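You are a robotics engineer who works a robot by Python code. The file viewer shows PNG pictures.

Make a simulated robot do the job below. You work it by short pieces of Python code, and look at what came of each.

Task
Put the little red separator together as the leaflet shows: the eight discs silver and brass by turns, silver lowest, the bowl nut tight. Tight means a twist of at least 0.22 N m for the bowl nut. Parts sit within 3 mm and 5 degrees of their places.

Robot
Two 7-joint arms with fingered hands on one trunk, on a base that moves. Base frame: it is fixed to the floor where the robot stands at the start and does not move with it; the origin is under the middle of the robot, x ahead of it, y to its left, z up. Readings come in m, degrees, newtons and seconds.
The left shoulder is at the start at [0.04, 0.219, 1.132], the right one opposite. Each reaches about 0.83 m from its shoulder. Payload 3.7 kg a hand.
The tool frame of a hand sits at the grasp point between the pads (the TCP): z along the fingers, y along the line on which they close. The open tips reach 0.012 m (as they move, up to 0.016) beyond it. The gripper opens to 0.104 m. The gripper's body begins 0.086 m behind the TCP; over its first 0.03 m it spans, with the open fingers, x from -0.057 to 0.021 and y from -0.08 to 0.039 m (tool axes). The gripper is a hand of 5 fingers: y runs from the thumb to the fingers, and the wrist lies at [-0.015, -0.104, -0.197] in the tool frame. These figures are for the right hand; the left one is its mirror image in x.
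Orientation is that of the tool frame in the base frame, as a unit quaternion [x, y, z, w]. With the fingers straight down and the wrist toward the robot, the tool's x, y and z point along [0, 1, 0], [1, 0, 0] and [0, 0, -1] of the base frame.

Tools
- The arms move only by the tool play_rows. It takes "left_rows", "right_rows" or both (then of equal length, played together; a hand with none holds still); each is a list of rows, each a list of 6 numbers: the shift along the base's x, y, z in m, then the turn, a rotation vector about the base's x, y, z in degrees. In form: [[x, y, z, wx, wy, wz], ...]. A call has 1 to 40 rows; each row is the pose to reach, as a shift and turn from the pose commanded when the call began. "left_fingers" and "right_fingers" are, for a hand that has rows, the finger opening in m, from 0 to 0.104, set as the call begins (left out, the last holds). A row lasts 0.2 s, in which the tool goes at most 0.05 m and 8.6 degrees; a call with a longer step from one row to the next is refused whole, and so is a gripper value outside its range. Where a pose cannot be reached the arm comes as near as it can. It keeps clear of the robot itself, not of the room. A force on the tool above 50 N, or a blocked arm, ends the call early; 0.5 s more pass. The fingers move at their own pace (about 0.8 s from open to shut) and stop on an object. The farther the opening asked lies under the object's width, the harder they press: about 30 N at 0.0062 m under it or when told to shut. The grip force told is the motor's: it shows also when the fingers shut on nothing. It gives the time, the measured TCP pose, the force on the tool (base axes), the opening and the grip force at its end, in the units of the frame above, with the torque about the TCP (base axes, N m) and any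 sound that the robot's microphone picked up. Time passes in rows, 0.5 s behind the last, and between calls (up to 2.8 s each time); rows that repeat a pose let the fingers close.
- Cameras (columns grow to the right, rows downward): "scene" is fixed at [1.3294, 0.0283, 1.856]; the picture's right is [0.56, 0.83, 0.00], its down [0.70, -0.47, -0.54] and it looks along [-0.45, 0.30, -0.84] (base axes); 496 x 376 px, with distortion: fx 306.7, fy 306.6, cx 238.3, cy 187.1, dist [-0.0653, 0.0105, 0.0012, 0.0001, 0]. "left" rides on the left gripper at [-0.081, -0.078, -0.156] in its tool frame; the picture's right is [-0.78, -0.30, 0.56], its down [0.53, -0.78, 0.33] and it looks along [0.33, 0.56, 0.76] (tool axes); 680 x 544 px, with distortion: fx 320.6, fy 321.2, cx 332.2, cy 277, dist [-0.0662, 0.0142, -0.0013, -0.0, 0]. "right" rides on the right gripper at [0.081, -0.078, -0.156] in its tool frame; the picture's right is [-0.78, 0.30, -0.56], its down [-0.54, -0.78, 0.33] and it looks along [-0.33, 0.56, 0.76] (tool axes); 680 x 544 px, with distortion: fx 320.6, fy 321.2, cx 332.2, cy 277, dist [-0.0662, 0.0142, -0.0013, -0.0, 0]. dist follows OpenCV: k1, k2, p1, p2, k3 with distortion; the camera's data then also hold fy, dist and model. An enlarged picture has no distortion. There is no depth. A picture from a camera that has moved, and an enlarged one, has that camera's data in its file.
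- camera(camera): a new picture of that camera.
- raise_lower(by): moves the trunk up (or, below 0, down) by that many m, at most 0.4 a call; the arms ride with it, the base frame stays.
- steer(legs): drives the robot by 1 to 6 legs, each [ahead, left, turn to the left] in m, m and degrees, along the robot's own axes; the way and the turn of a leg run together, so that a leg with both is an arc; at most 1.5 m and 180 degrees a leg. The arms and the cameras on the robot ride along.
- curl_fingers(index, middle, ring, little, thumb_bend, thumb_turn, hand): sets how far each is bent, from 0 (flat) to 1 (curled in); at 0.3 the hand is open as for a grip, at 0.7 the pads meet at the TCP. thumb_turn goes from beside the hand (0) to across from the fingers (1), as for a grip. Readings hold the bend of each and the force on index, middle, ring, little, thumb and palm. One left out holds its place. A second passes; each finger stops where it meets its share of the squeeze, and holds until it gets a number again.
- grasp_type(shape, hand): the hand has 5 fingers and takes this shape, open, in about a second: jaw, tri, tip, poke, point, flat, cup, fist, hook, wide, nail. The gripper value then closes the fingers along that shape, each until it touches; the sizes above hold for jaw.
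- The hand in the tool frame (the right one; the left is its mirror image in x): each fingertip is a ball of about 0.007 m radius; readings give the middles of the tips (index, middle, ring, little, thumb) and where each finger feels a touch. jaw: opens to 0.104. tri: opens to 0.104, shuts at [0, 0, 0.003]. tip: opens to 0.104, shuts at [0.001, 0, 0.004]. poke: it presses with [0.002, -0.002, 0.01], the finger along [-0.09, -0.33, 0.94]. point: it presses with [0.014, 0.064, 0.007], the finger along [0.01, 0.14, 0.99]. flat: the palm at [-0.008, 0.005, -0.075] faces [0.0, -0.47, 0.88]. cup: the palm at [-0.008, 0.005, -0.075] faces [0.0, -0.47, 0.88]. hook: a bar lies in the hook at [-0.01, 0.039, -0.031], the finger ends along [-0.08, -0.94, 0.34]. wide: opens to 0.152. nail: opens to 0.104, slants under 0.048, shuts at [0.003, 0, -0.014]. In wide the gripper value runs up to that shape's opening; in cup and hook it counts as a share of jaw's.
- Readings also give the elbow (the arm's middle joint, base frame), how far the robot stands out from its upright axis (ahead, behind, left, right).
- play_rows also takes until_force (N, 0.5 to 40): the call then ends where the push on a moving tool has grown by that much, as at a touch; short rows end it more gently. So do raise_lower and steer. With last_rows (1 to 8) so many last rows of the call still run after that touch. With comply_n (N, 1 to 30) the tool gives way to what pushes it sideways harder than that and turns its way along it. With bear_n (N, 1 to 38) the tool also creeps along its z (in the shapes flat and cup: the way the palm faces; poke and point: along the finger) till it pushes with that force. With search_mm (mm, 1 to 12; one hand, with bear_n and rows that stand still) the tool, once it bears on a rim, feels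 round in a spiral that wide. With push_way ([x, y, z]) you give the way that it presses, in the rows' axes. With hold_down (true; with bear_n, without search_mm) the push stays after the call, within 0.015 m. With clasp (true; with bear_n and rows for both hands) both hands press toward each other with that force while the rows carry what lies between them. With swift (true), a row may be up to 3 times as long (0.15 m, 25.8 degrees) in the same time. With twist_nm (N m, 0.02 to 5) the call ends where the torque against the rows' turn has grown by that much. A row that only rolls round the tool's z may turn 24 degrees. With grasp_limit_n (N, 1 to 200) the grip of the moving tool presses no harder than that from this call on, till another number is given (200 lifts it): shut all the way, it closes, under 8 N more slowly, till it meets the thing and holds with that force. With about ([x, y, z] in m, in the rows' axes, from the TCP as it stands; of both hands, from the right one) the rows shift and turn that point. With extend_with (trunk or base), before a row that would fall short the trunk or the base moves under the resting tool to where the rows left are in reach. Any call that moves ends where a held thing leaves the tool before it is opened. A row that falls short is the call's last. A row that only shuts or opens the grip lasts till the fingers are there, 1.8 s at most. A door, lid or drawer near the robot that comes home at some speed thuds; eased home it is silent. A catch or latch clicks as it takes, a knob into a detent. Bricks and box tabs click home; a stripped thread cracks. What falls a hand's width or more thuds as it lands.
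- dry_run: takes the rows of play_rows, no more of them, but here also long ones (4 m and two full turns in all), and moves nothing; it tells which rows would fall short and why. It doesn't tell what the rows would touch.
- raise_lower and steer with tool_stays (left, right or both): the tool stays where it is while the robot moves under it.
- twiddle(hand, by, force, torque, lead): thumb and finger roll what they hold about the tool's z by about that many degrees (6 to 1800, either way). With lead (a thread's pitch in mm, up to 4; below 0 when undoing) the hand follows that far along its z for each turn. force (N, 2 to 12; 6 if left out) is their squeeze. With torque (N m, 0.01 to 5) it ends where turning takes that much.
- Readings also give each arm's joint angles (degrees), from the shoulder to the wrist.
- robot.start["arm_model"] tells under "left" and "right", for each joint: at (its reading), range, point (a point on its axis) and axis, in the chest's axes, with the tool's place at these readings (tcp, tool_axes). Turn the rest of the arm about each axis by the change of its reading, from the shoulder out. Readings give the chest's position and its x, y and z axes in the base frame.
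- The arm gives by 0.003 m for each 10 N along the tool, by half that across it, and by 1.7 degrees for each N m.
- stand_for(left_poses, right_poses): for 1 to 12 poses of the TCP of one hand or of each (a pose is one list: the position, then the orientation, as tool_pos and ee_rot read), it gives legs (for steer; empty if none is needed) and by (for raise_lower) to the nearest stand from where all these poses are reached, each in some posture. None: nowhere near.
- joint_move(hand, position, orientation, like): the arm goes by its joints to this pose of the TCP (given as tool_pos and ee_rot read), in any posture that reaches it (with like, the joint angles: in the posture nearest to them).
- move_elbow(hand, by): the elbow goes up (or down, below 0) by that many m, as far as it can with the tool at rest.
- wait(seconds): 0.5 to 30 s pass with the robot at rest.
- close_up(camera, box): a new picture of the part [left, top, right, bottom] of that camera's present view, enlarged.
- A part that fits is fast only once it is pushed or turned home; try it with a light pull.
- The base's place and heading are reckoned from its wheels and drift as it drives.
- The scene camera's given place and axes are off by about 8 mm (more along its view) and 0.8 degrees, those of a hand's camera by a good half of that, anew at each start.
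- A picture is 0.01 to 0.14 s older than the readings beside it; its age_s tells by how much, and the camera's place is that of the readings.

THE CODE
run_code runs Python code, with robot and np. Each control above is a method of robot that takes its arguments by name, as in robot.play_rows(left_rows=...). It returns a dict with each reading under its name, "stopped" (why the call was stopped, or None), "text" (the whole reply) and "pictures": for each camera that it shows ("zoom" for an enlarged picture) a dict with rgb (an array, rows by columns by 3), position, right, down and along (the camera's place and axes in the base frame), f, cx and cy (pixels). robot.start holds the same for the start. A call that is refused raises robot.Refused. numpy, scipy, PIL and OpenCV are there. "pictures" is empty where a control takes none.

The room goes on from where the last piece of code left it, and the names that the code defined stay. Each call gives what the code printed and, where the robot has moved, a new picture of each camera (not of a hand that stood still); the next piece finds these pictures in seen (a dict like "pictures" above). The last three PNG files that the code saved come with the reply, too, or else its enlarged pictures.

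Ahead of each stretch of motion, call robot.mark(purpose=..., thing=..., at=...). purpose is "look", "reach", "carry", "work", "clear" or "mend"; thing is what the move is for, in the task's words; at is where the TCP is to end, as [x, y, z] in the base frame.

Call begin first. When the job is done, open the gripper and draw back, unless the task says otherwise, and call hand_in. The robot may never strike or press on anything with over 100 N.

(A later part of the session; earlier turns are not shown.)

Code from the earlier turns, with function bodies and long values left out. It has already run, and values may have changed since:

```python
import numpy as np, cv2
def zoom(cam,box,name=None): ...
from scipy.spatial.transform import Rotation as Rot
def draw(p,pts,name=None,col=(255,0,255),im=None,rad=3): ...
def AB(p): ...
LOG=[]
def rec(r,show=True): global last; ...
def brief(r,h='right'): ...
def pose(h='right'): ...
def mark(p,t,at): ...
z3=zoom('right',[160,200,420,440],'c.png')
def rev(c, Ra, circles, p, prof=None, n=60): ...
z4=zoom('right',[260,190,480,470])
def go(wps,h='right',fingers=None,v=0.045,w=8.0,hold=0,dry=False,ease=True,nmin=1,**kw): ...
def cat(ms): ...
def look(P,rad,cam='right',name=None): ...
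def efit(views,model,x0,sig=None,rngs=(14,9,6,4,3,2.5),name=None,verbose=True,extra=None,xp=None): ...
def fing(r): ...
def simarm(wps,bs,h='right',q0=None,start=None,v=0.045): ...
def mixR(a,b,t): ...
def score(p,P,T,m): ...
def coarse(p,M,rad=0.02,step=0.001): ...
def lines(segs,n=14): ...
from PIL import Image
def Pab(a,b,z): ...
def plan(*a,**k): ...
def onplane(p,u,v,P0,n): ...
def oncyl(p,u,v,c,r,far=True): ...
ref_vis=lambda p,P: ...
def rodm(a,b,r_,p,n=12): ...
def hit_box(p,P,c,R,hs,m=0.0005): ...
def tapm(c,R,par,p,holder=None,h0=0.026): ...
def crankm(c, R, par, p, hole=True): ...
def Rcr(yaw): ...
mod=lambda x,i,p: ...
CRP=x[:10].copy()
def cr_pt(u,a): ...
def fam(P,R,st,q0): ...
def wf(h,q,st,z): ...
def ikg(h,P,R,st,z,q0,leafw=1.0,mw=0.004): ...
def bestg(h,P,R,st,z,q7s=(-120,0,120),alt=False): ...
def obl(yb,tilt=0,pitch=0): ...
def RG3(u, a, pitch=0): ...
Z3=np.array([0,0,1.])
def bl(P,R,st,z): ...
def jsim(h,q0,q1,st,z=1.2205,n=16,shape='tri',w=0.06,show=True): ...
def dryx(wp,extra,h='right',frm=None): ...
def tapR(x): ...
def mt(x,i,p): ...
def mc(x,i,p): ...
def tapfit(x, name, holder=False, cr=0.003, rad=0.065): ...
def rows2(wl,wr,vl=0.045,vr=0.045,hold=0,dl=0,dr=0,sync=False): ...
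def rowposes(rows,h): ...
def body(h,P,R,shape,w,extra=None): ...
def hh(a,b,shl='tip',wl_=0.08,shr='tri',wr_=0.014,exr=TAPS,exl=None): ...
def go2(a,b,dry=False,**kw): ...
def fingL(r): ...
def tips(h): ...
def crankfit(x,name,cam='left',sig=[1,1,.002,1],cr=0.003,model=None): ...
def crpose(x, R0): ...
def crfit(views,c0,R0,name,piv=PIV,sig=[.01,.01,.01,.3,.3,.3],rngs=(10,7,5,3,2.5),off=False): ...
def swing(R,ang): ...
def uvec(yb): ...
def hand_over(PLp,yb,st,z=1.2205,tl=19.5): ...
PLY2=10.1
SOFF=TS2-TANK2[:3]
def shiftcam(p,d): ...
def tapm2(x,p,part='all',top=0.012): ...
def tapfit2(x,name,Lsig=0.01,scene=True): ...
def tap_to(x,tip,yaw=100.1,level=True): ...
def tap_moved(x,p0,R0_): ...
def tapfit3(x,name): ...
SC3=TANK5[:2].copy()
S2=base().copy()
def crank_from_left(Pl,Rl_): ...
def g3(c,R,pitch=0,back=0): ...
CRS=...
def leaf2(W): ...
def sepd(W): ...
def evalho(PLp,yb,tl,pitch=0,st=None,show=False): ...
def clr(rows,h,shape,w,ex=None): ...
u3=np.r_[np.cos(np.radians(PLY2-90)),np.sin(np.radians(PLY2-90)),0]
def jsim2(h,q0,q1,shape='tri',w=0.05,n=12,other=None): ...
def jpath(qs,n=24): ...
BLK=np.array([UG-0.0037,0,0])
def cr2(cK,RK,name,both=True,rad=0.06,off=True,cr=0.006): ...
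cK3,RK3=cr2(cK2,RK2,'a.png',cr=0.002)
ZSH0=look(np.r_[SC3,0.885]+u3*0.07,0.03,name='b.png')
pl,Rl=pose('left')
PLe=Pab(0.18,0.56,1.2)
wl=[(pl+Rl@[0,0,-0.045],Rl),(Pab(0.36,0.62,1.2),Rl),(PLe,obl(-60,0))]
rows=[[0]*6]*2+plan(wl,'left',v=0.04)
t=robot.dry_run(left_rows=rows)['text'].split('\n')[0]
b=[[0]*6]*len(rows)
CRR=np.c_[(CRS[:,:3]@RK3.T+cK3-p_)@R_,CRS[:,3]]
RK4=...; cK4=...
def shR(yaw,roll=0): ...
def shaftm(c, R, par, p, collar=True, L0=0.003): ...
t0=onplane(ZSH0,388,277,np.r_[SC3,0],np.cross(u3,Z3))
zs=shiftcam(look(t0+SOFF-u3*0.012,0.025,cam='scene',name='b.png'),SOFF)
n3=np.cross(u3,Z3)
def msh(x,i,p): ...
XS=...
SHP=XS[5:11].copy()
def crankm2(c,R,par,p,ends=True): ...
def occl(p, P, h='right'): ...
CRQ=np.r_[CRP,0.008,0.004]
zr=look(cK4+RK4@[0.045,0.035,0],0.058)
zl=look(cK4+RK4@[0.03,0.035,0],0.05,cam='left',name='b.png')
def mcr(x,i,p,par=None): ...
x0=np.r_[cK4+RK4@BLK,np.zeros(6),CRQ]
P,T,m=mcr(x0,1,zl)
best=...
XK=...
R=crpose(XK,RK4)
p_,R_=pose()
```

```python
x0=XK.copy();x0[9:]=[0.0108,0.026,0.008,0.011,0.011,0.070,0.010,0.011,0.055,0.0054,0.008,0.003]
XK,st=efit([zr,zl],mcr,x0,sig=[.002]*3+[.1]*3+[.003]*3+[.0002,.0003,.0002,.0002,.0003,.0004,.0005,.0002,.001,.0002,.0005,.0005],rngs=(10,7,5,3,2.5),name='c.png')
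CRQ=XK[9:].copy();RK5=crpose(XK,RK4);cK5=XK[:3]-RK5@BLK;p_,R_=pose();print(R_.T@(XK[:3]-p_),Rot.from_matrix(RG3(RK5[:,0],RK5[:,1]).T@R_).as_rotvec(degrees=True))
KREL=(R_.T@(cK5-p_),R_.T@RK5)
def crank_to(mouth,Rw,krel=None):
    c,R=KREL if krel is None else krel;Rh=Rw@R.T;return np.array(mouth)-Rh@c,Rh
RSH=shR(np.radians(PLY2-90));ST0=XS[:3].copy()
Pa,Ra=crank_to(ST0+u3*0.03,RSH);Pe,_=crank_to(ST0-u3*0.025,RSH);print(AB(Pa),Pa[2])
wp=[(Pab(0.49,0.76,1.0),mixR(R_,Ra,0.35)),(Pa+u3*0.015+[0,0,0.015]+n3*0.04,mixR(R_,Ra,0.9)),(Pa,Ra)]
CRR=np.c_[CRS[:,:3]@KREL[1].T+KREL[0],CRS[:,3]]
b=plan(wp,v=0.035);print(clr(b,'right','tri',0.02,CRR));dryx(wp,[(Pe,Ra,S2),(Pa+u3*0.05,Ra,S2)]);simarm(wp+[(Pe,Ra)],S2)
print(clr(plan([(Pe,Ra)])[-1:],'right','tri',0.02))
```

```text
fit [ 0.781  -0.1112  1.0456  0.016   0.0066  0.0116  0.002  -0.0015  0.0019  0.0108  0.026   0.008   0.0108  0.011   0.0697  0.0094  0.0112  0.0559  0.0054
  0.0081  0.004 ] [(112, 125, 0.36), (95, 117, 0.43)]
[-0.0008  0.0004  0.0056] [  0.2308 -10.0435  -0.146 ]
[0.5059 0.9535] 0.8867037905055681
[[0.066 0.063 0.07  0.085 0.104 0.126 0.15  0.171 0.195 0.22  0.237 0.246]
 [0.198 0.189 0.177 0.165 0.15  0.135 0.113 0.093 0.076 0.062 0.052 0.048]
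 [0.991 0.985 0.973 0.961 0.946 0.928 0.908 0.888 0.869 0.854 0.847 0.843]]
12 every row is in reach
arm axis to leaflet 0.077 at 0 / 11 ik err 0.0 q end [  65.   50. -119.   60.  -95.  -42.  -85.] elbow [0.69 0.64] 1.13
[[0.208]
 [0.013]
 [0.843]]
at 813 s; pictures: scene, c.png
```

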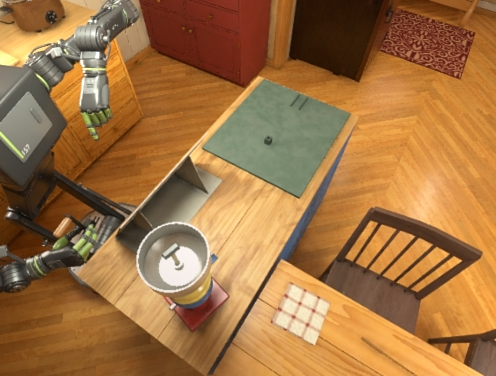

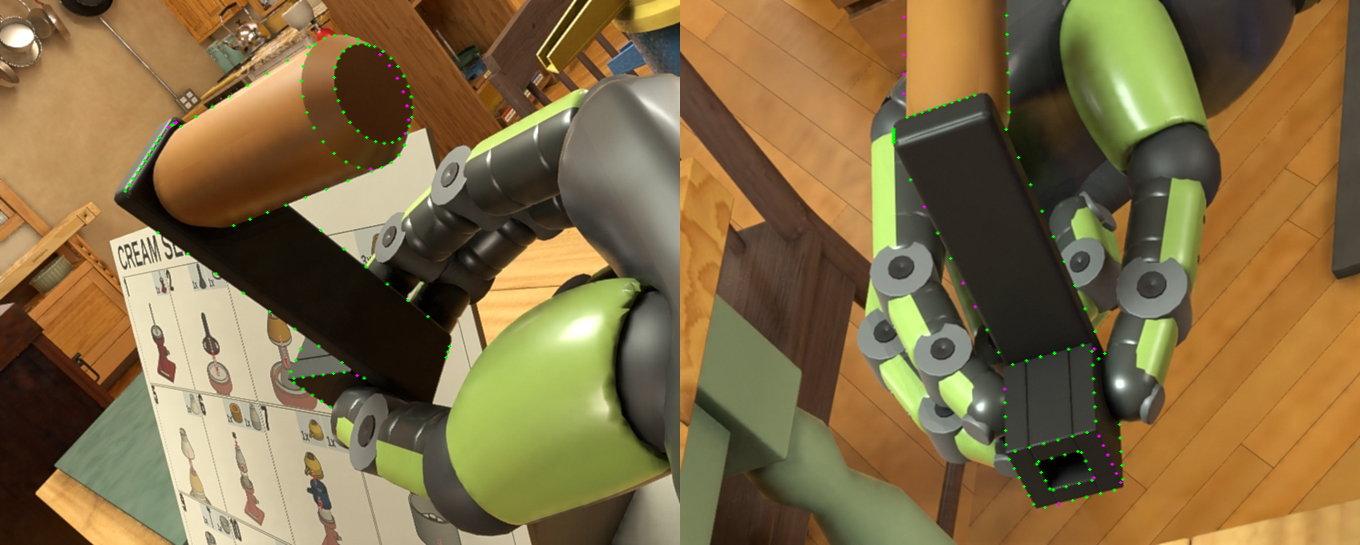

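```python
mark('carry','crank',Pa);r=go(wp,v=0.035);fing(r)
def crank_now(name,rngs=(8,5,3,2.5),krel=None):
    p_,R_=pose();c,R0=KREL if krel is None else krel;c=p_+R_@c;R0=R_@R0;zr=look(c+R0@[0.045,0.035,0],0.058)
    def m_(x,i,p):
        R=crpose(x,R0);P,T,m=crankm2(x[:3]-R@BLK,R,CRQ,p);return P,T,m&~occl(p,P)
    x,st=efit([zr],m_,np.r_[c+R0@BLK,0,0,0],sig=[.002]*3+[.1]*3,rngs=rngs,name=name,verbose=False);R=crpose(x,R0);cm=x[:3]-R@BLK
    print('crank',st,'mouth',cm.round(4),'in hand',(R_.T@(cm-p_)).round(4),'rot vs shaft (roll,yaw,pitch)',Rot.from_matrix(RSH.T@R).as_rotvec(degrees=True).round(1))
    return cm,R,(R_.T@(cm-p_),R_.T@R)
def shaft_now(c,name,held=None,cr=0.005,sig=[.003,.003,.003,.01,.03],rad=0.028):
    z_=look(c-u3*0.012,rad)
    def m_(x,i,p):
        P,T,m=shaftm(x[:3],shR(x[3],x[4]),SHP,p);m=m&~occl(p,P)
        if held is not None:
            cm,R=held;m=m&~hit_box(p,P,cm+R@[0.013,0,0],R,[0.013,0.011,0.011],0.001)&~hit_box(p,P,cm+R@[0.03,0.035,0],R,[0.004,0.046,0.011],0.001)
        return P,T,m
    x0=np.r_[c,np.radians(PLY2-90),0];best=(-1,np.zeros(3))
    if cr:
        P,T,m=m_(x0,0,z_)
        for dx in np.arange(-cr,cr+1e-9,cr/8):
            for dy in np.arange(-cr,cr+1e-9,cr/8):
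                d=dx*np.array(z_['right'])+dy*np.array(z_['down']);s=score(z_,P+d,T,m)
                if s>best[0]: best=(s,d)
    xp=x0.copy();x0[:3]+=best[1]
    x,st=efit([z_],m_,x0,sig=sig,rngs=(8,5,3,2.5),name=name,verbose=False,xp=xp)
    print('shaft',st,x[:3].round(4),np.degrees(x[3:5]).round(1),'moved (u,a,n)',(RSH.T@(x[:3]-c)).round(4));return x,z_
cm,Rk,kr=crank_now('a.png');XS1,ZSH1=shaft_now(ST0,'b.png',(cm,Rk));print('mouth - tip (u,a,n)',(RSH.T@(cm-XS1[:3])).round(4))
zs=look(ST0+SOFF+u3*0.02,0.05,cam='scene',name='c.png')
```

```text
t 816.0 stop: None | pos [ 1.078  -0.0844  0.8861] F [ 0.4 -0.4 -0.2] w 0.0154 gf 14.0
   q [  65.5   56.9 -121.3   61.6 -100.1  -46.3  -80.5] elbow AB [0.721 0.625] 1.1362 base [0.3829, -0.211, 43.2] chest z 1.222
[7.2, 6.9, 0.0, 0.1, 14.1, 0.0] [0.0076, 0.0126, 0.0037] [-0.0087, 0.0136, 0.005] [0.0001, -0.0181, 0.0027] [[0.0076, 0.009, 0.0043], [-0.0087, 0.0089, 0.0035], None, None, [-0.0006, -0.0124, 0.0027]]
crank [(41, 125, 0.57)] mouth [ 1.0741 -0.0584  0.8843] in hand [0.0028 0.0008 0.0262] rot vs shaft (roll,yaw,pitch) [ 0.3 -0.3  0.2]
shaft [(116, 128, 0.5)] [ 1.0679 -0.0296  0.8843] [-79.9  -1.2] moved (u,a,n) [ 0.0001 -0.0006 -0.0014]
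mouth - tip (u,a,n) [ 0.0295 -0.0001 -0.0011]
at 816 s; pictures: scene, right, a.png, b.png, c.png
```

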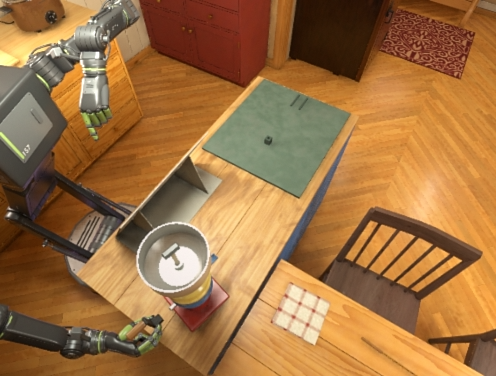

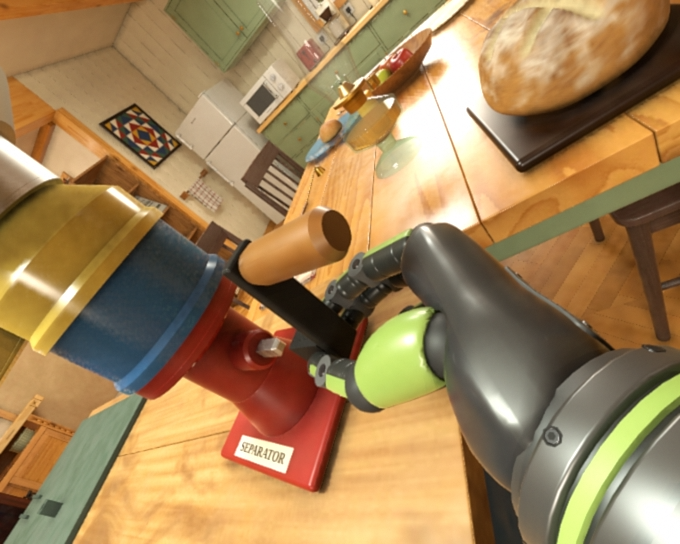

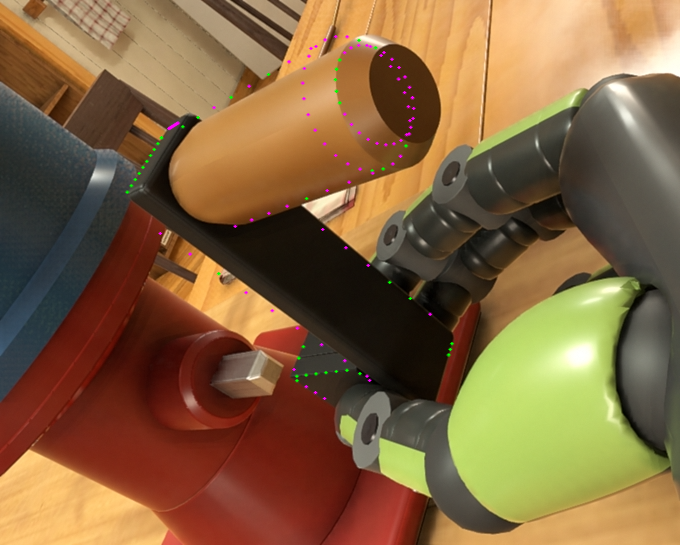

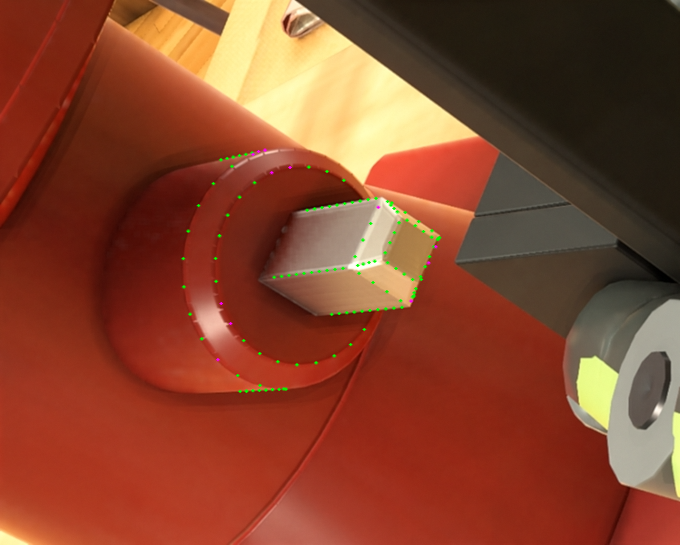

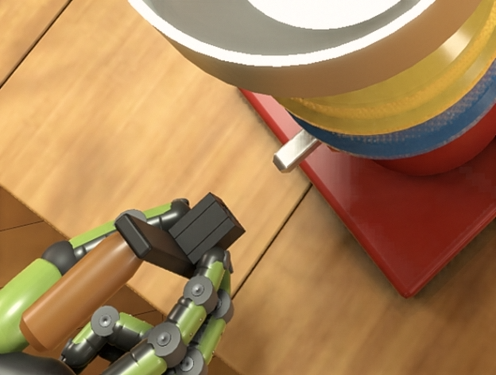

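```python
def crank_now(name,krel=None,pa=np.arange(-10,10.1,1.),ra=np.arange(-4,4.1,1.),ya=(-2,0,2),scene=True):
    p_,R_=pose();c,R0=KREL if krel is None else krel;c=p_+R_@c;R0=R_@R0;zr=look(c+R0@[0.045,0.035,0],0.058);b0=c+R0@BLK
    vis=lambda p,M:(M[0],M[1],M[2]&~occl(p,M[0]))
    cand=[]
    for a in pa:
        for b in ra:
            for y in ya:
                rv=R0@np.radians([b,y,a]);R=Rot.from_rotvec(rv).as_matrix()@R0;cand.append((score(zr,*crankm2(b0-R@BLK,R,CRQ,zr)),rv))
    def m_(x,i,p):
        R=crpose(x,R0);return vis(p,crankm2(x[:3]-R@BLK+(x[6:9] if i else 0),R,CRQ,p))
    best=None
    for s_,rv in sorted(cand,key=lambda a:-a[0])[:4]:
        x,st=efit([zr],m_,np.r_[b0,rv],sig=[.0015]*3+[.1]*3,rngs=(10,7,5,3,2.5),verbose=False)
        if best is None or st[0][0]>best[1][0][0]: best=(x,st)
    x,st=efit([zr],m_,best[0],sig=[.0015]*3+[.1]*3,rngs=(2.5,),name=name,verbose=False,xp=np.r_[b0,best[0][3:]]);R=crpose(x,R0);cm=x[:3]-R@BLK
    print('crank',st,'mouth',cm.round(4),'block in hand',(R_.T@(x[:3]-p_)).round(4),'rot vs shaft (roll,yaw,pitch)',Rot.from_matrix(RSH.T@R).as_rotvec(degrees=True).round(1),'in hand',Rot.from_matrix(RG3(R[:,0],R[:,1]).T@R_).as_rotvec(degrees=True).round(1))
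    return cm,R,(R_.T@(cm-p_),R_.T@R)
cm,Rk,kr=crank_now('a.png');print('mouth - tip (u,a,n)',(RSH.T@(cm-XS1[:3])).round(4))
# scene view: shaft and crank together
zs=shiftcam(look(ST0+SOFF+u3*0.035,0.04,cam='scene'),SOFF)
def ms_(x,i,p):
    A=shaftm(XS1[:3]+x[:3],RSH,SHP,p,collar=False,L0=0.008);R=crpose(np.r_[0,0,0,x[6:9]],Rk);P,T,m=crankm2(cm+x[:3]+x[3:6],R,CRQ,p);return cat([A,(P,T,m&~occl(p,P))])
x0=np.zeros(9);x0[:2]=coarse(zs,ms_(x0,0,zs),0.008,0.0007)
x,st=efit([zs],ms_,x0,sig=[1,1,.0001,.003,.003,.0001,.05,.05,.05],rngs=(6,4,3,2.5),name='b.png');print('crank rel. offset in the scene view (u,a,n)',RSH.T@x[3:6],np.degrees(RSH.T@x[6:9]))
```

```text
crank [(102, 125, 0.41)] mouth [ 1.0737 -0.0581  0.8846] block in hand [-0.0014  0.0008  0.0057] rot vs shaft (roll,yaw,pitch) [-0.3  1.  -2.3] in hand [ -0.9 -12.4  -0.1]
mouth - tip (u,a,n) [ 0.029   0.0002 -0.0007]
fit [ 0.0024 -0.0052 -0.     -0.0011 -0.0021 -0.     -0.0026 -0.0241 -0.0007] [(144, 165, 0.45)]
crank rel. offset in the scene view (u,a,n) [ 0.0019 -0.      0.0014] [ 1.3352 -0.0377  0.3875]
at 816 s; pictures: a.png, b.png
```

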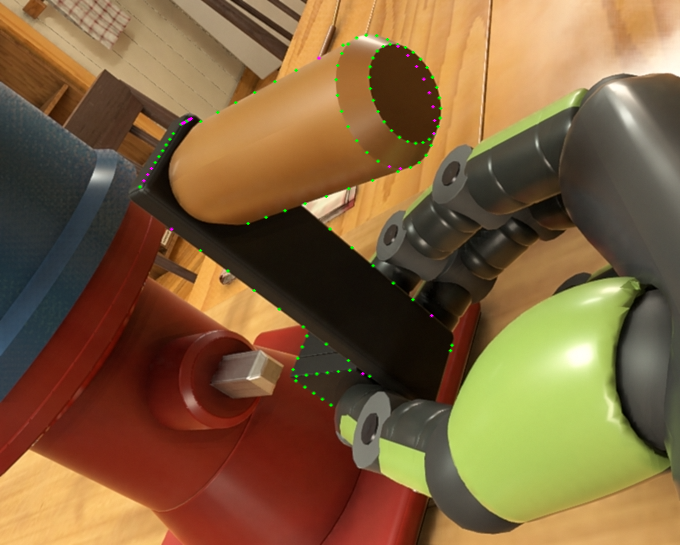

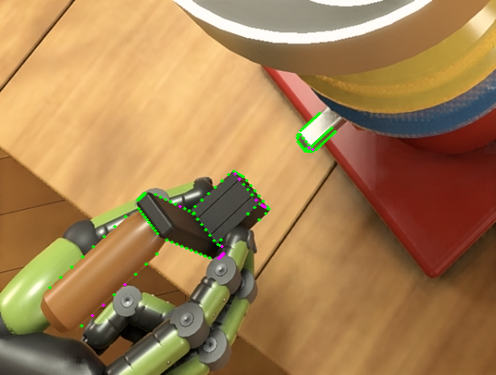

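```python
def joint_fit(cm,Rk,tip,name,soff,L0=0.008):
    zr=look(cm+Rk@[0.045,0.035,0],0.058);zh=look(tip-u3*0.008,0.028);zs=shiftcam(look(tip+SOFF+u3*0.02,0.04,cam='scene'),SOFF);b0=cm+Rk@BLK
    held=lambda p,P:~hit_box(p,P,cm+Rk@[0.013,0,0],Rk,[0.013,0.011,0.011],0.0012)&~hit_box(p,P,cm+Rk@[0.03,0.035,0],Rk,[0.004,0.046,0.011],0.0012)&~occl(p,P)
    def m_(x,i,p):
        R=crpose(x,Rk);o=x[9:12] if i==2 else 0;P,T,m=crankm2(x[:3]-R@BLK+o,R,CRQ,p);K=(P,T,m&~occl(p,P-o))
        P,T,m=shaftm(x[6:9]+o,RSH,SHP,p,collar=i<2,L0=L0 if i==2 else 0.003);S=(P,T,m&held(p,P-o))
        return K if i==0 else cat([K,S]) if i==2 else S
    x,st=efit([zr,zh,zs],m_,np.r_[b0,0,0,0,tip,soff],sig=[.0015]*3+[.1]*3+[.0015]*3+[.003,.003,.0001],rngs=(10,7,5,3,2.5),name=name,verbose=False)
    R=crpose(x,Rk);c=x[:3]-R@BLK;p_,R_=pose()
    print(st,'block in hand',(R_.T@(x[:3]-p_)).round(4),'rot vs shaft (roll,yaw,pitch)',Rot.from_matrix(RSH.T@R).as_rotvec(degrees=True).round(1),'tip',x[6:9].round(4),'mouth - tip (u,a,n)',(RSH.T@(c-x[6:9])).round(4),'soff',x[9:12].round(4))
    im=Image.open(name);im.resize((1650,int(im.height*1650/im.width))).save(name)
    return c,R,x[6:9],x[9:12]
cm1,Rk1,tip1,so1=joint_fit(cm+RSH@[0.0012,0.0009,0.0007],Rk,XS1[:3],'a.png',x[:3])
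```

```text
[(80, 127, 0.6), (100, 127, 0.52), (127, 155, 0.51)] block in hand [-0.0006  0.0006  0.0043] rot vs shaft (roll,yaw,pitch) [ 1.8  2.1 -2.4] tip [ 1.0679 -0.0293  0.8842] mouth - tip (u,a,n) [ 0.0306  0.0014 -0.0001] soff [ 0.0023 -0.0055 -0.    ]
at 816 s; pictures: a.png
```

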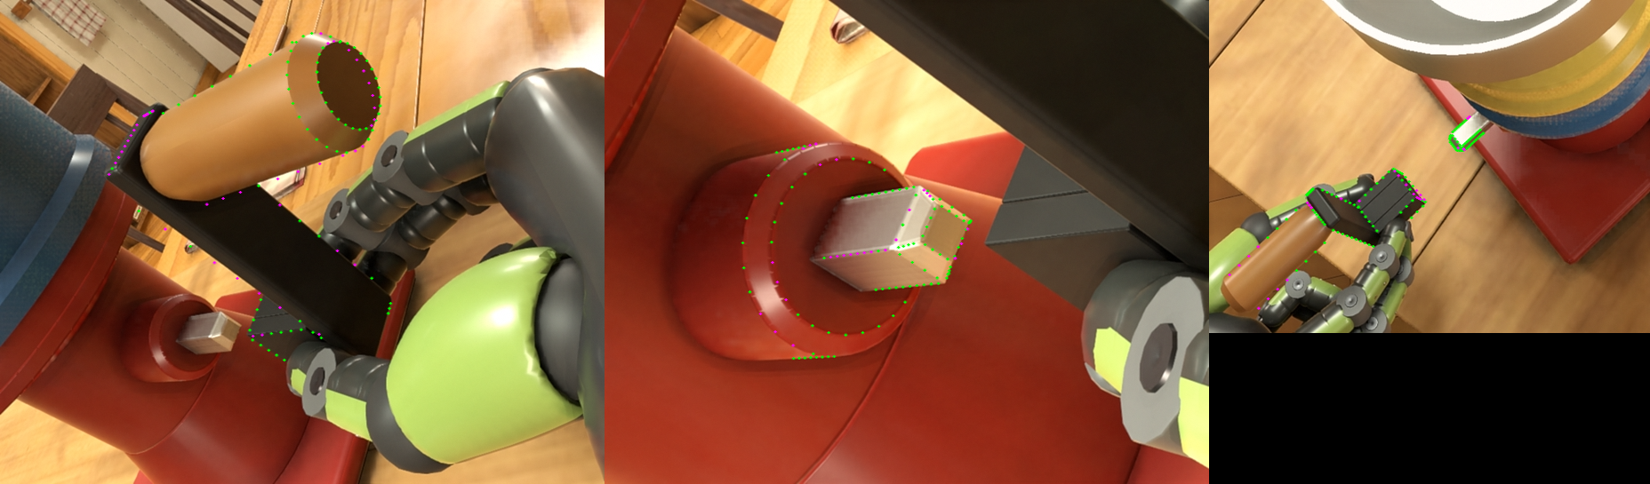

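```python
p_,R_=pose();Rk_=Rk@Rot.from_euler('z',-0.6,degrees=True).as_matrix();kr=(R_.T@(cm1-p_),R_.T@Rk_)
Pb,Rb=crank_to(tip1+u3*0.004,RSH,kr);print(RSH.T@(Pb-p_))
mark('carry','crank',Pb);r=go([(Pb,Rb)],v=0.012);fing(r)
cm2,Rk2,kr2=crank_now('a.png',kr,pa=np.arange(-4,4.1,1.),ra=(-2,-1,0,1,2),ya=(-1,0,1))
cm3,Rk3,tip2,so2=joint_fit(cm2+RSH@[0.001,0.0007,0.0005],Rk2,tip1,'b.png',so1)
zs=look(tip1+SOFF+so1,0.03,cam='scene',name='c.png')
```

```text
[-0.0267 -0.0001  0.0005]
t 817.3 stop: None | pos [ 1.0713 -0.0588  0.8872] F [-0.1  0.2 -0.5] w 0.0154 gf 13.8
   q [  66.7   56.4 -119.    65.4  -96.1  -40.3  -88.2] elbow AB [0.721 0.628] 1.1397 base [0.3829, -0.211, 43.2] chest z 1.222
[7.3, 6.8, 0.1, 0.1, 14.1, 0.0] [0.0076, 0.0126, 0.0037] [-0.0087, 0.0136, 0.005] [0.0001, -0.0181, 0.0027] [[0.0081, 0.0093, 0.0037], [-0.0092, 0.0099, 0.004], None, None, [0.0004, -0.0136, 0.0025]]
crank [(104, 126, 0.43)] mouth [ 1.0673 -0.0325  0.8844] block in hand [-0.0013  0.0008  0.0057] rot vs shaft (roll,yaw,pitch) [0.4 0.4 0.7] in hand [ -0.9 -12.2  -0. ]
[(87, 127, 0.53), (48, 67, 0.65), (122, 149, 0.55)] block in hand [-0.0008  0.0007  0.0047] rot vs shaft (roll,yaw,pitch) [1.8 1.  0.7] tip [ 1.067  -0.0296  0.8845] mouth - tip (u,a,n) [0.0038 0.0006 0.0005] soff [ 0.0031 -0.0051 -0.    ]
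at 817 s; pictures: scene, right, a.png, b.png, c.png
```

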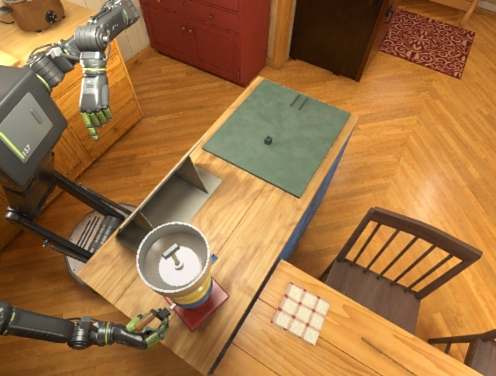

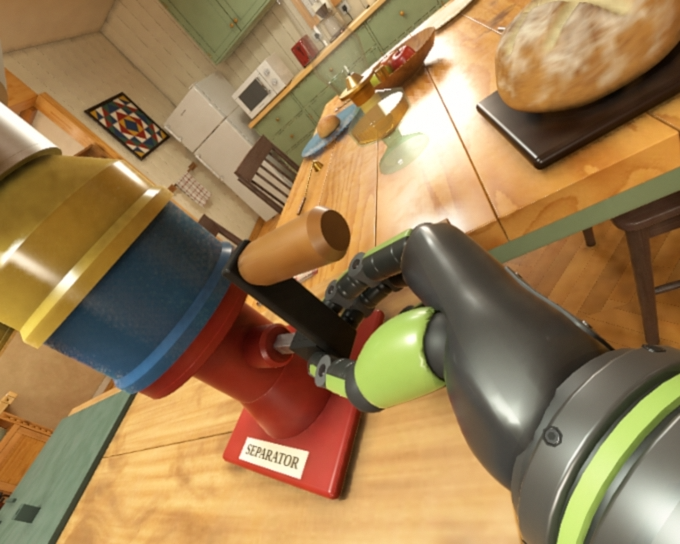

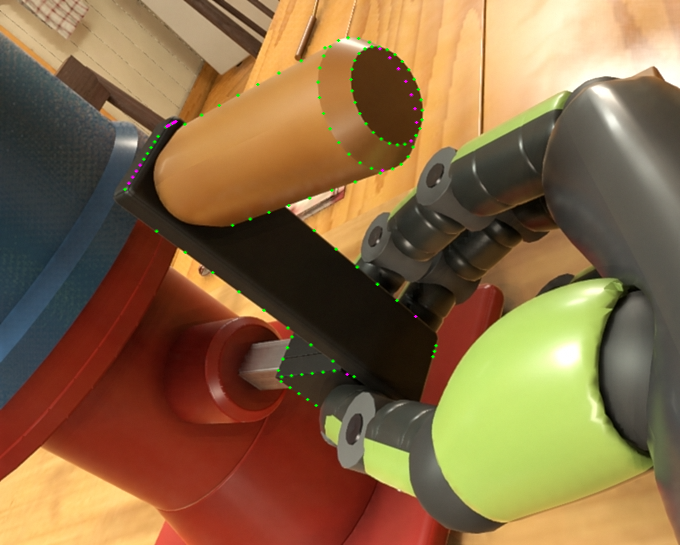

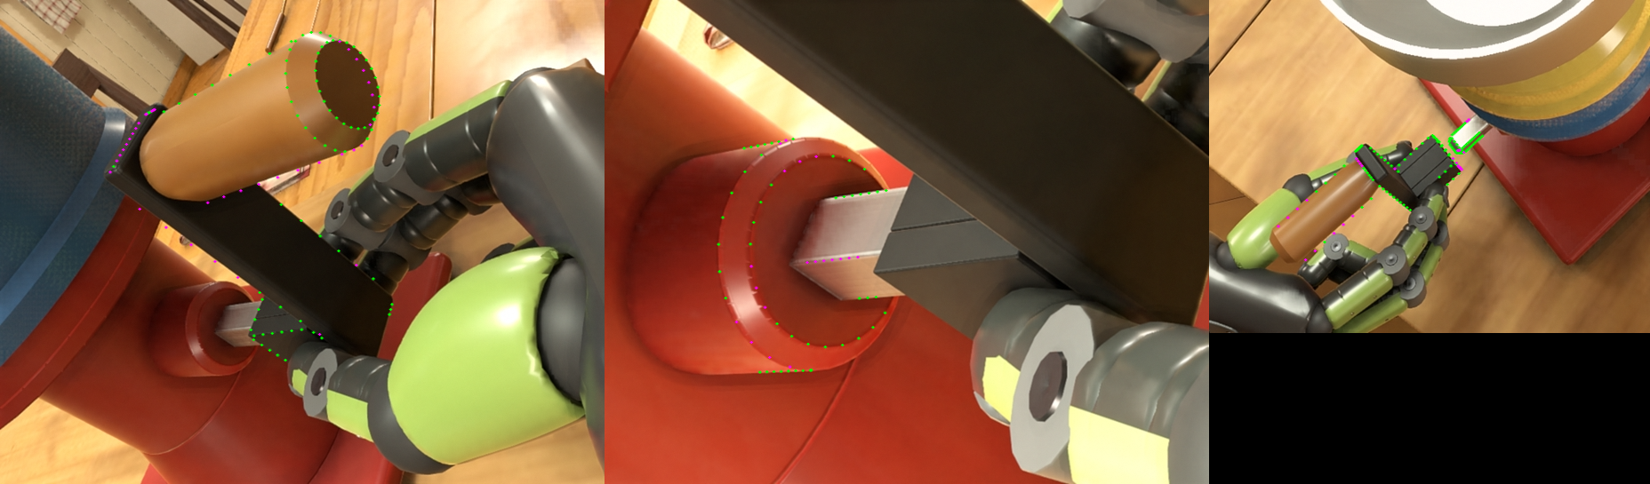

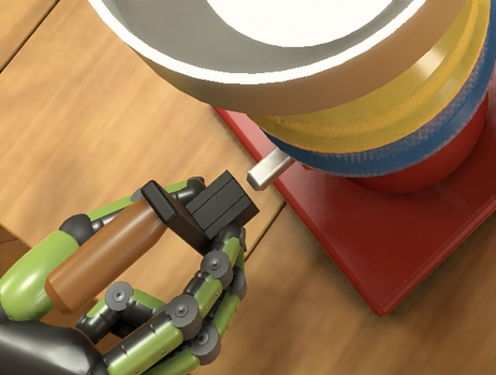

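```python
p_,R_=pose();P_IN0=p_.copy();lat=RSH@[0,-0.0006,-0.0005];Rc_=Rot.from_rotvec(RSH@np.radians([-0.5,-0.4,-0.4])).as_matrix()@R_
mark('work','crank',p_-u3*0.029)
r=go([(p_+lat-u3*0.003,Rc_),(p_+lat-u3*0.032,Rc_)],v=0.003,until_force=5,ease=False);fing(r)
print('went',RSH.T@(pose()[0]-p_),'F (u,a,n)',RSH.T@np.array(r['right_ft_force']));print([l for l in r['text'].split('\n') if 'sound' in l or 'hear' in l or 'click' in l])
cm4,Rk4,kr4=crank_now('a.png',kr2,pa=np.arange(-4,4.1,1.),ra=(-2,-1,0,1,2),ya=(-1,0,1));print('mouth - tip',RSH.T@(cm4-tip2))
zh=look(tip2-u3*0.015,0.028,name='b.png');zs=look(tip1+SOFF+so1,0.03,cam='scene',name='c.png')
```

```text
t 819.9 stop: None | pos [ 1.068  -0.0302  0.8879] F [-1.2 -2.9  0.4] w 0.0153 gf 14.3
   q [  67.3   52.9 -119.1   65.   -91.   -38.9  -91.7] elbow AB [0.703 0.641] 1.1366 base [0.383, -0.211, 43.2] chest z 1.2224
[6.5, 6.7, 0.0, 0.0, 14.0, 0.1] [0.0069, 0.0134, 0.0041] [-0.0108, 0.014, 0.0037] [0.0001, -0.0181, 0.0027] [[0.0072, 0.0088, 0.0039], [-0.0099, 0.0091, 0.0039], None, None, [-0.0008, -0.013, 0.0037]]
went [-0.0287  0.0007 -0.0018] F (u,a,n) [2.6446 0.4    1.69  ]
[]
crank [(94, 125, 0.46)] mouth [ 1.0637 -0.0042  0.8851] block in hand [-0.0018  0.0005  0.0056] rot vs shaft (roll,yaw,pitch) [-0.5  0.6 -0.4] in hand [ -1.8 -12.9  -0.5]
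mouth - tip [-0.0256  0.0005 -0.0012]
at 820 s; pictures: scene, right, a.png, b.png, c.png
```

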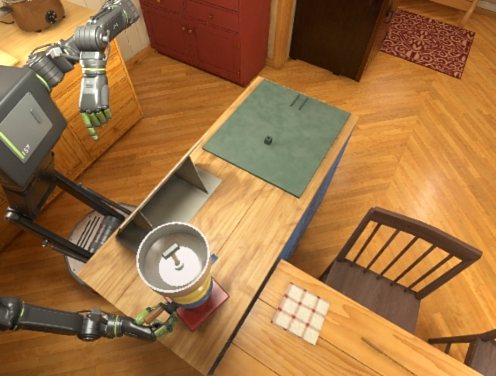

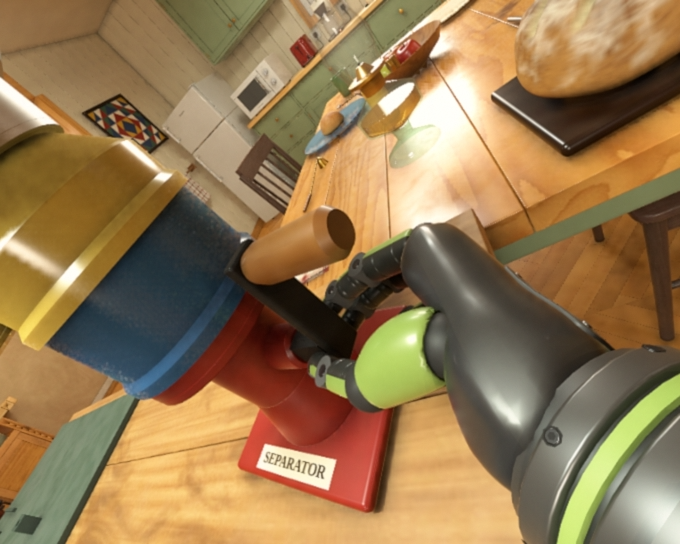

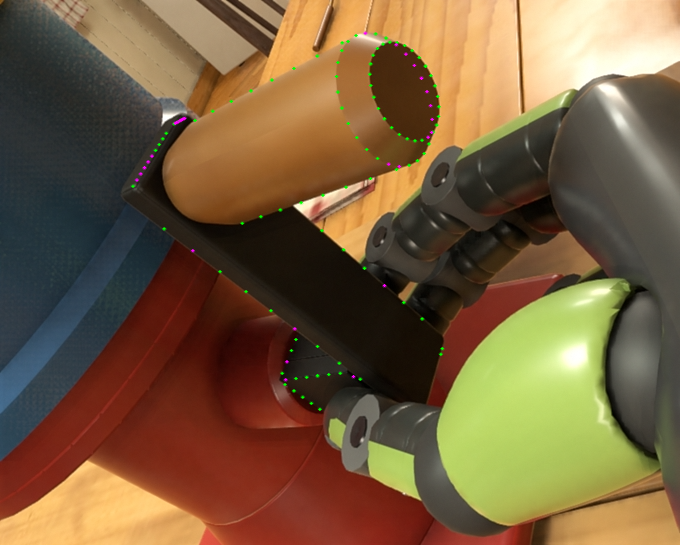

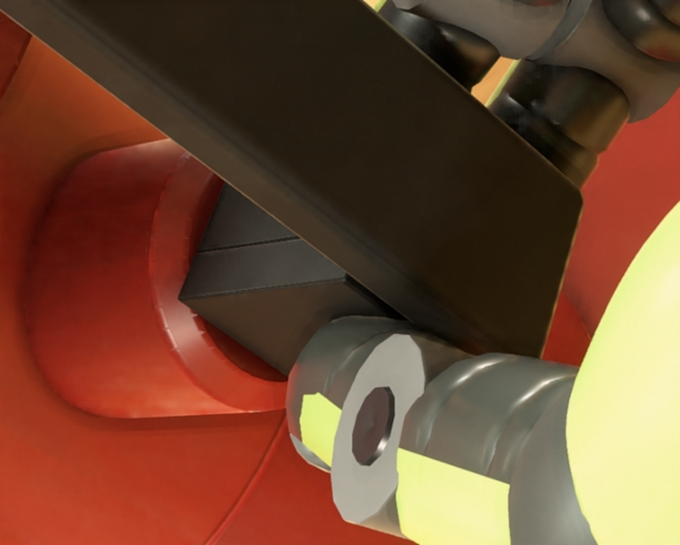

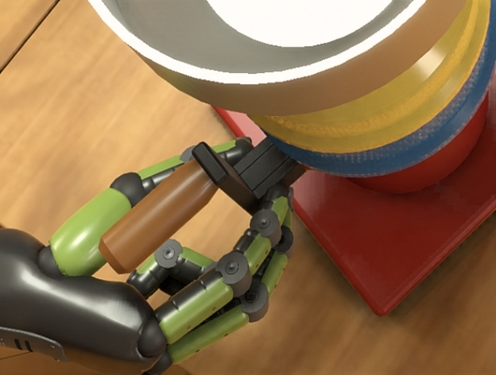

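```python
p_,R_=pose();mark('work','crank',p_)
r=robot.play_rows(right_rows=[[0]*6]*7,bear_n=8,push_way=(-u3).round(4).tolist());rec(r);fing(r)
print('went',RSH.T@(pose()[0]-p_),'F (u,a,n)',RSH.T@np.array(r['right_ft_force']),RSH.T@np.array(r['right_mean force']));print([k for k in r if k not in LOG[-2]]);print(r['text'][:200])
cm5,Rk5,kr5=crank_now('a.png',kr4,pa=np.arange(-4,4.1,1.),ra=(-2,-1,0,1,2),ya=(-1,0,1));XS2,_=shaft_now(tip2,'b.png',(cm5,Rk5),cr=0.002,sig=[.0015]*3+[.001,.001]);print('mouth - tip',RSH.T@(cm5-XS2[:3]))
zh=look(tip2-u3*0.025,0.02,name='c.png')
```

```text
t 821.4 stop: None | pos [ 1.0676 -0.0279  0.8879] F [-1.  -9.5  0.2] w 0.0155 gf 14.4
   q [  67.3   52.8 -118.9   65.   -90.7  -38.5  -92.1] elbow AB [0.704 0.639] 1.1362 base [0.3829, -0.2111, 43.2] chest z 1.2214
[6.6, 7.1, 0.0, 0.0, 15.9, 0.1] [0.0069, 0.0134, 0.0041] [-0.0108, 0.014, 0.0037] [0.0001, -0.0181, 0.0027] [[0.0076, 0.0088, 0.0037], [-0.0096, 0.0095, 0.0033], None, None, [0.0006, -0.0128, 0.0026]]
went [-0.0023  0.     -0.    ] F (u,a,n) [9.1774 0.2    2.6505] [6.8926 0.12   2.02  ]
['left_mean force', 'right_mean force', 'pictures']
t: 821.4
left_tool_pos: [0.5871, 0.0548, 1.2001]
left_ee_rot: [0.893, 0.45, 0.0, 0.001]
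left_ft_force: [0.0, -0.4, 0.1]
left_mean force: [-0.04, -0.13, -0.09]
left_moment: [0.0, 0.03, 0.03]
left_width
crank [(93, 125, 0.39)] mouth [ 1.0633 -0.0027  0.8851] block in hand [-0.0019  0.0003  0.0048] rot vs shaft (roll,yaw,pitch) [-0.5  0.7 -0.4] in hand [ -1.9 -13.1  -0.4]
shaft [(21, 25, 0.35)] [ 1.067  -0.0296  0.8862] [-79.9  -0. ] moved (u,a,n) [-0.      0.0017  0.    ]
mouth - tip [-0.0271 -0.0011 -0.0011]
at 821 s; pictures: scene, a.png, b.png, c.png
```

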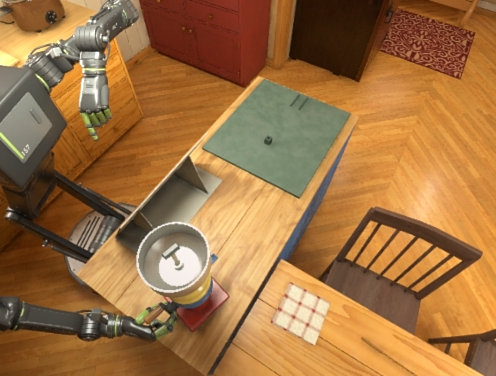

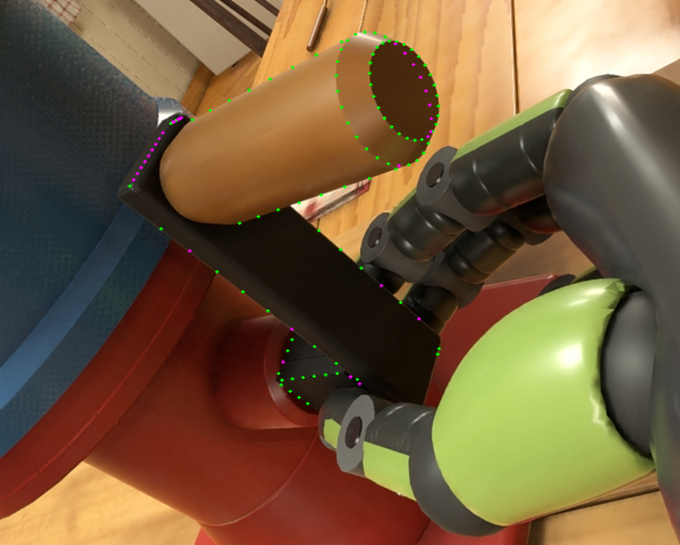

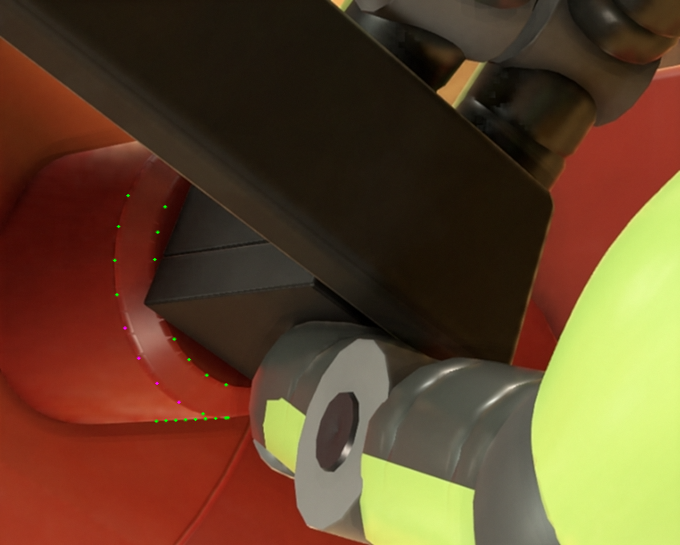

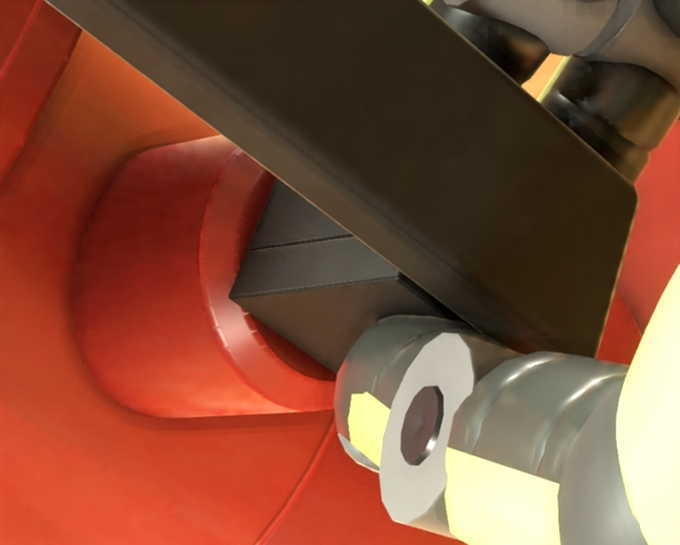

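```python
p_,R_=pose();Pz=p_+u3*0.085;mark('clear','crank',Pz)
rows=[[0]*6]*3+plan([(Pz,R_)],v=0.025)
r=robot.play_rows(right_rows=rows,right_fingers=0.05);rec(r);fing(r)
p_,R_=pose();cm6,Rk6,kr6=crank_now('a.png',(R_.T@(cm5-p_),R_.T@Rk5),pa=np.arange(-5,5.1,1.),ra=np.arange(-5,5.1,1.),ya=(-1.5,0,1.5))
XS3,_=shaft_now(tip2,'b.png',(cm6,Rk6),cr=0.002,sig=[.0015]*3+[.001,.001]);print('mouth - tip',RSH.T@(cm6-XS3[:3]))
zs=look(tip1+SOFF+so1+[0,0,0.03],0.05,cam='scene',name='c.png')
```

```text
t 825.8 stop: None | pos [ 1.0811 -0.1097  0.8886] F [0.3 0.8 0.2] w 0.0503 gf 0.0
   q [  66.7   60.4 -122.2   64.2 -100.6  -44.7  -81.9] elbow AB [0.737 0.618] 1.1477 base [0.3829, -0.211, 43.2] chest z 1.2219
[0.0, 0.0, 0.0, 0.0, 0.0, 0.0] [0.0083, 0.0321, 0.0043] [-0.0092, 0.0319, 0.0044] [-0.0005, -0.0332, 0.0032] None
crank [(145, 154, 0.44)] mouth [ 1.0629 -0.0042  0.8857] block in hand [ 0.0154 -0.0011  0.0845] rot vs shaft (roll,yaw,pitch) [ 0.   0.1 -1.9] in hand [ -1.2 -14.6   0.1]
shaft [(20, 22, 0.54)] [ 1.0671 -0.0298  0.8856] [-79.9  -0. ] moved (u,a,n) [ 0.0001  0.0011 -0.0001]
mouth - tip [-0.0259  0.0001 -0.0003]
at 826 s; pictures: scene, right, a.png, b.png, c.png
```

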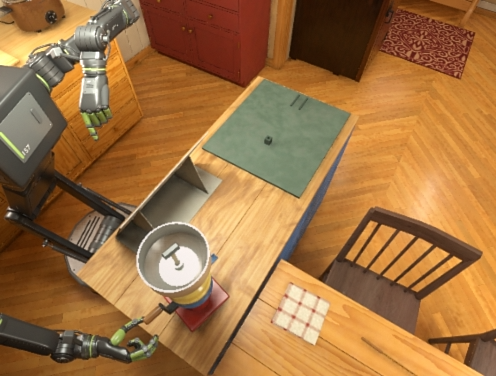

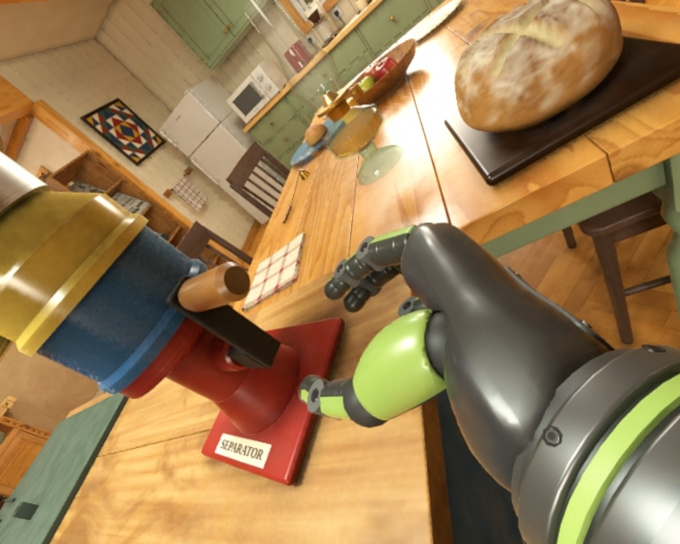

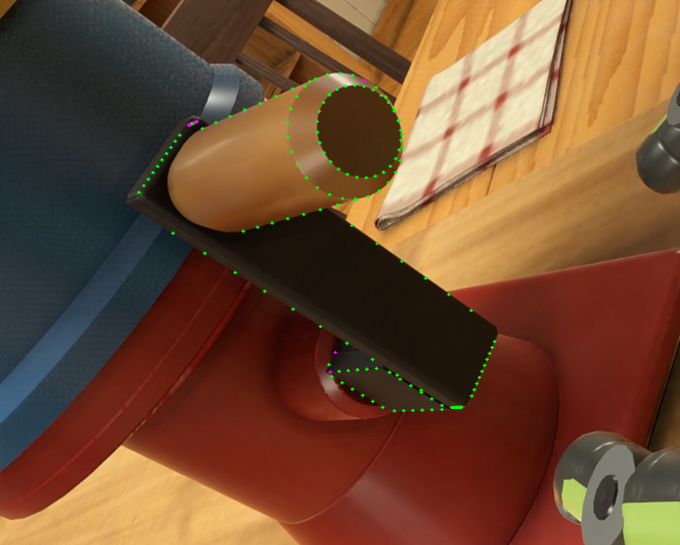

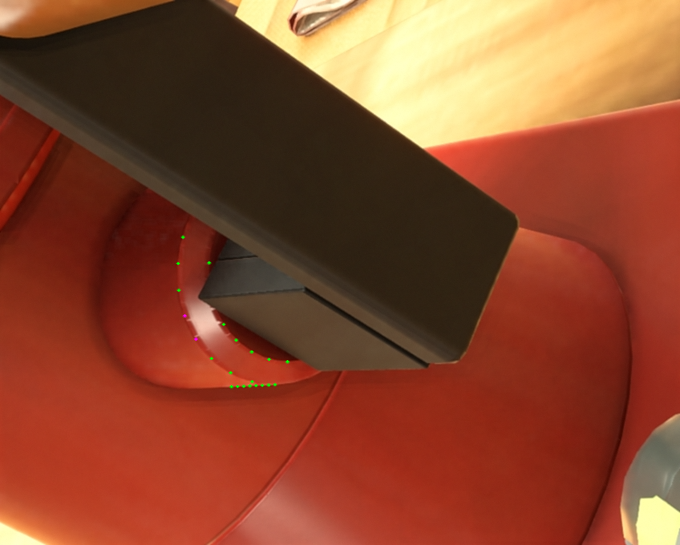

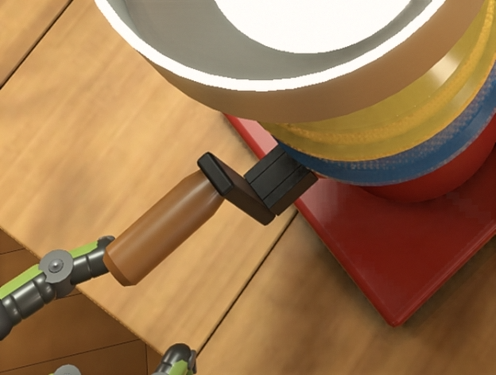

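```python
p_,R_=pose();Pf=Pab(0.68,0.80,1.04);wp=[(p_+u3*0.06+[0,0,0.02],R_),(Pf,R_)]
b=plan(wp,v=0.04);print(clr(b,'right','tri',0.1)[:2])
if go(wp,dry=True,v=0.04):
    mark('clear','separator',Pf);r=go(wp,v=0.04,fingers=0.104)
z1=look(np.r_[SC3,1.02],0.21);z2=look(np.r_[SC3,1.05]+SOFF,0.17,cam='scene')
Image.fromarray(np.hstack([z1['rgb'],cv2.resize(z2['rgb'],(718,544),interpolation=cv2.INTER_CUBIC)])).save('a.png')
z3=zoom('left',[380,265,470,337]);z4=zoom('left',[375,385,475,465])
Image.fromarray(np.hstack([np.rot90(z3['rgb'],-1),np.rot90(z4['rgb'],-1)])).save('b.png')
```

```text
[[0.242 0.252 0.263 0.27  0.276 0.281 0.284 0.287 0.289 0.29 ]
 [0.092 0.113 0.143 0.171 0.198 0.221 0.238 0.254 0.265 0.27 ]]
10 rows: every row is in reach
t 828.1 stop: None | pos [ 1.0038 -0.3049  1.0396] F [-0.9 -0.3  0.5] w 0.0964 gf 0.0
   q [  73.3  108.5 -109.4   97.6 -143.2  -37.3  -55.8] elbow AB [0.853 0.411] 1.2411 base [0.3829, -0.211, 43.2] chest z 1.2219
Traceback (most recent call last):
  File "code393", line 6, in <module>
    Image.fromarray(np.hstack([z1['rgb'],cv2.resize(z2['rgb'],(718,544),interpolation=cv2.INTER_CUBIC)])).save('a.png')
                    ~~~~~~~~~^^^^^^^^^^^^^^^^^^^^^^^^^^^^^^^^^^^^^^^^^^^^^^^^^^^^^^^^^^^^^^^^^^^^^^^^^^^
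ValueError: all the input array dimensions except for the concatenation axis must match exactly, but along dimension 0, the array at index 0 has size 545 and the array at index 1 has size 544
at 829 s; pictures: scene, right, 1856_zoom.png, 1858_zoom.png
```

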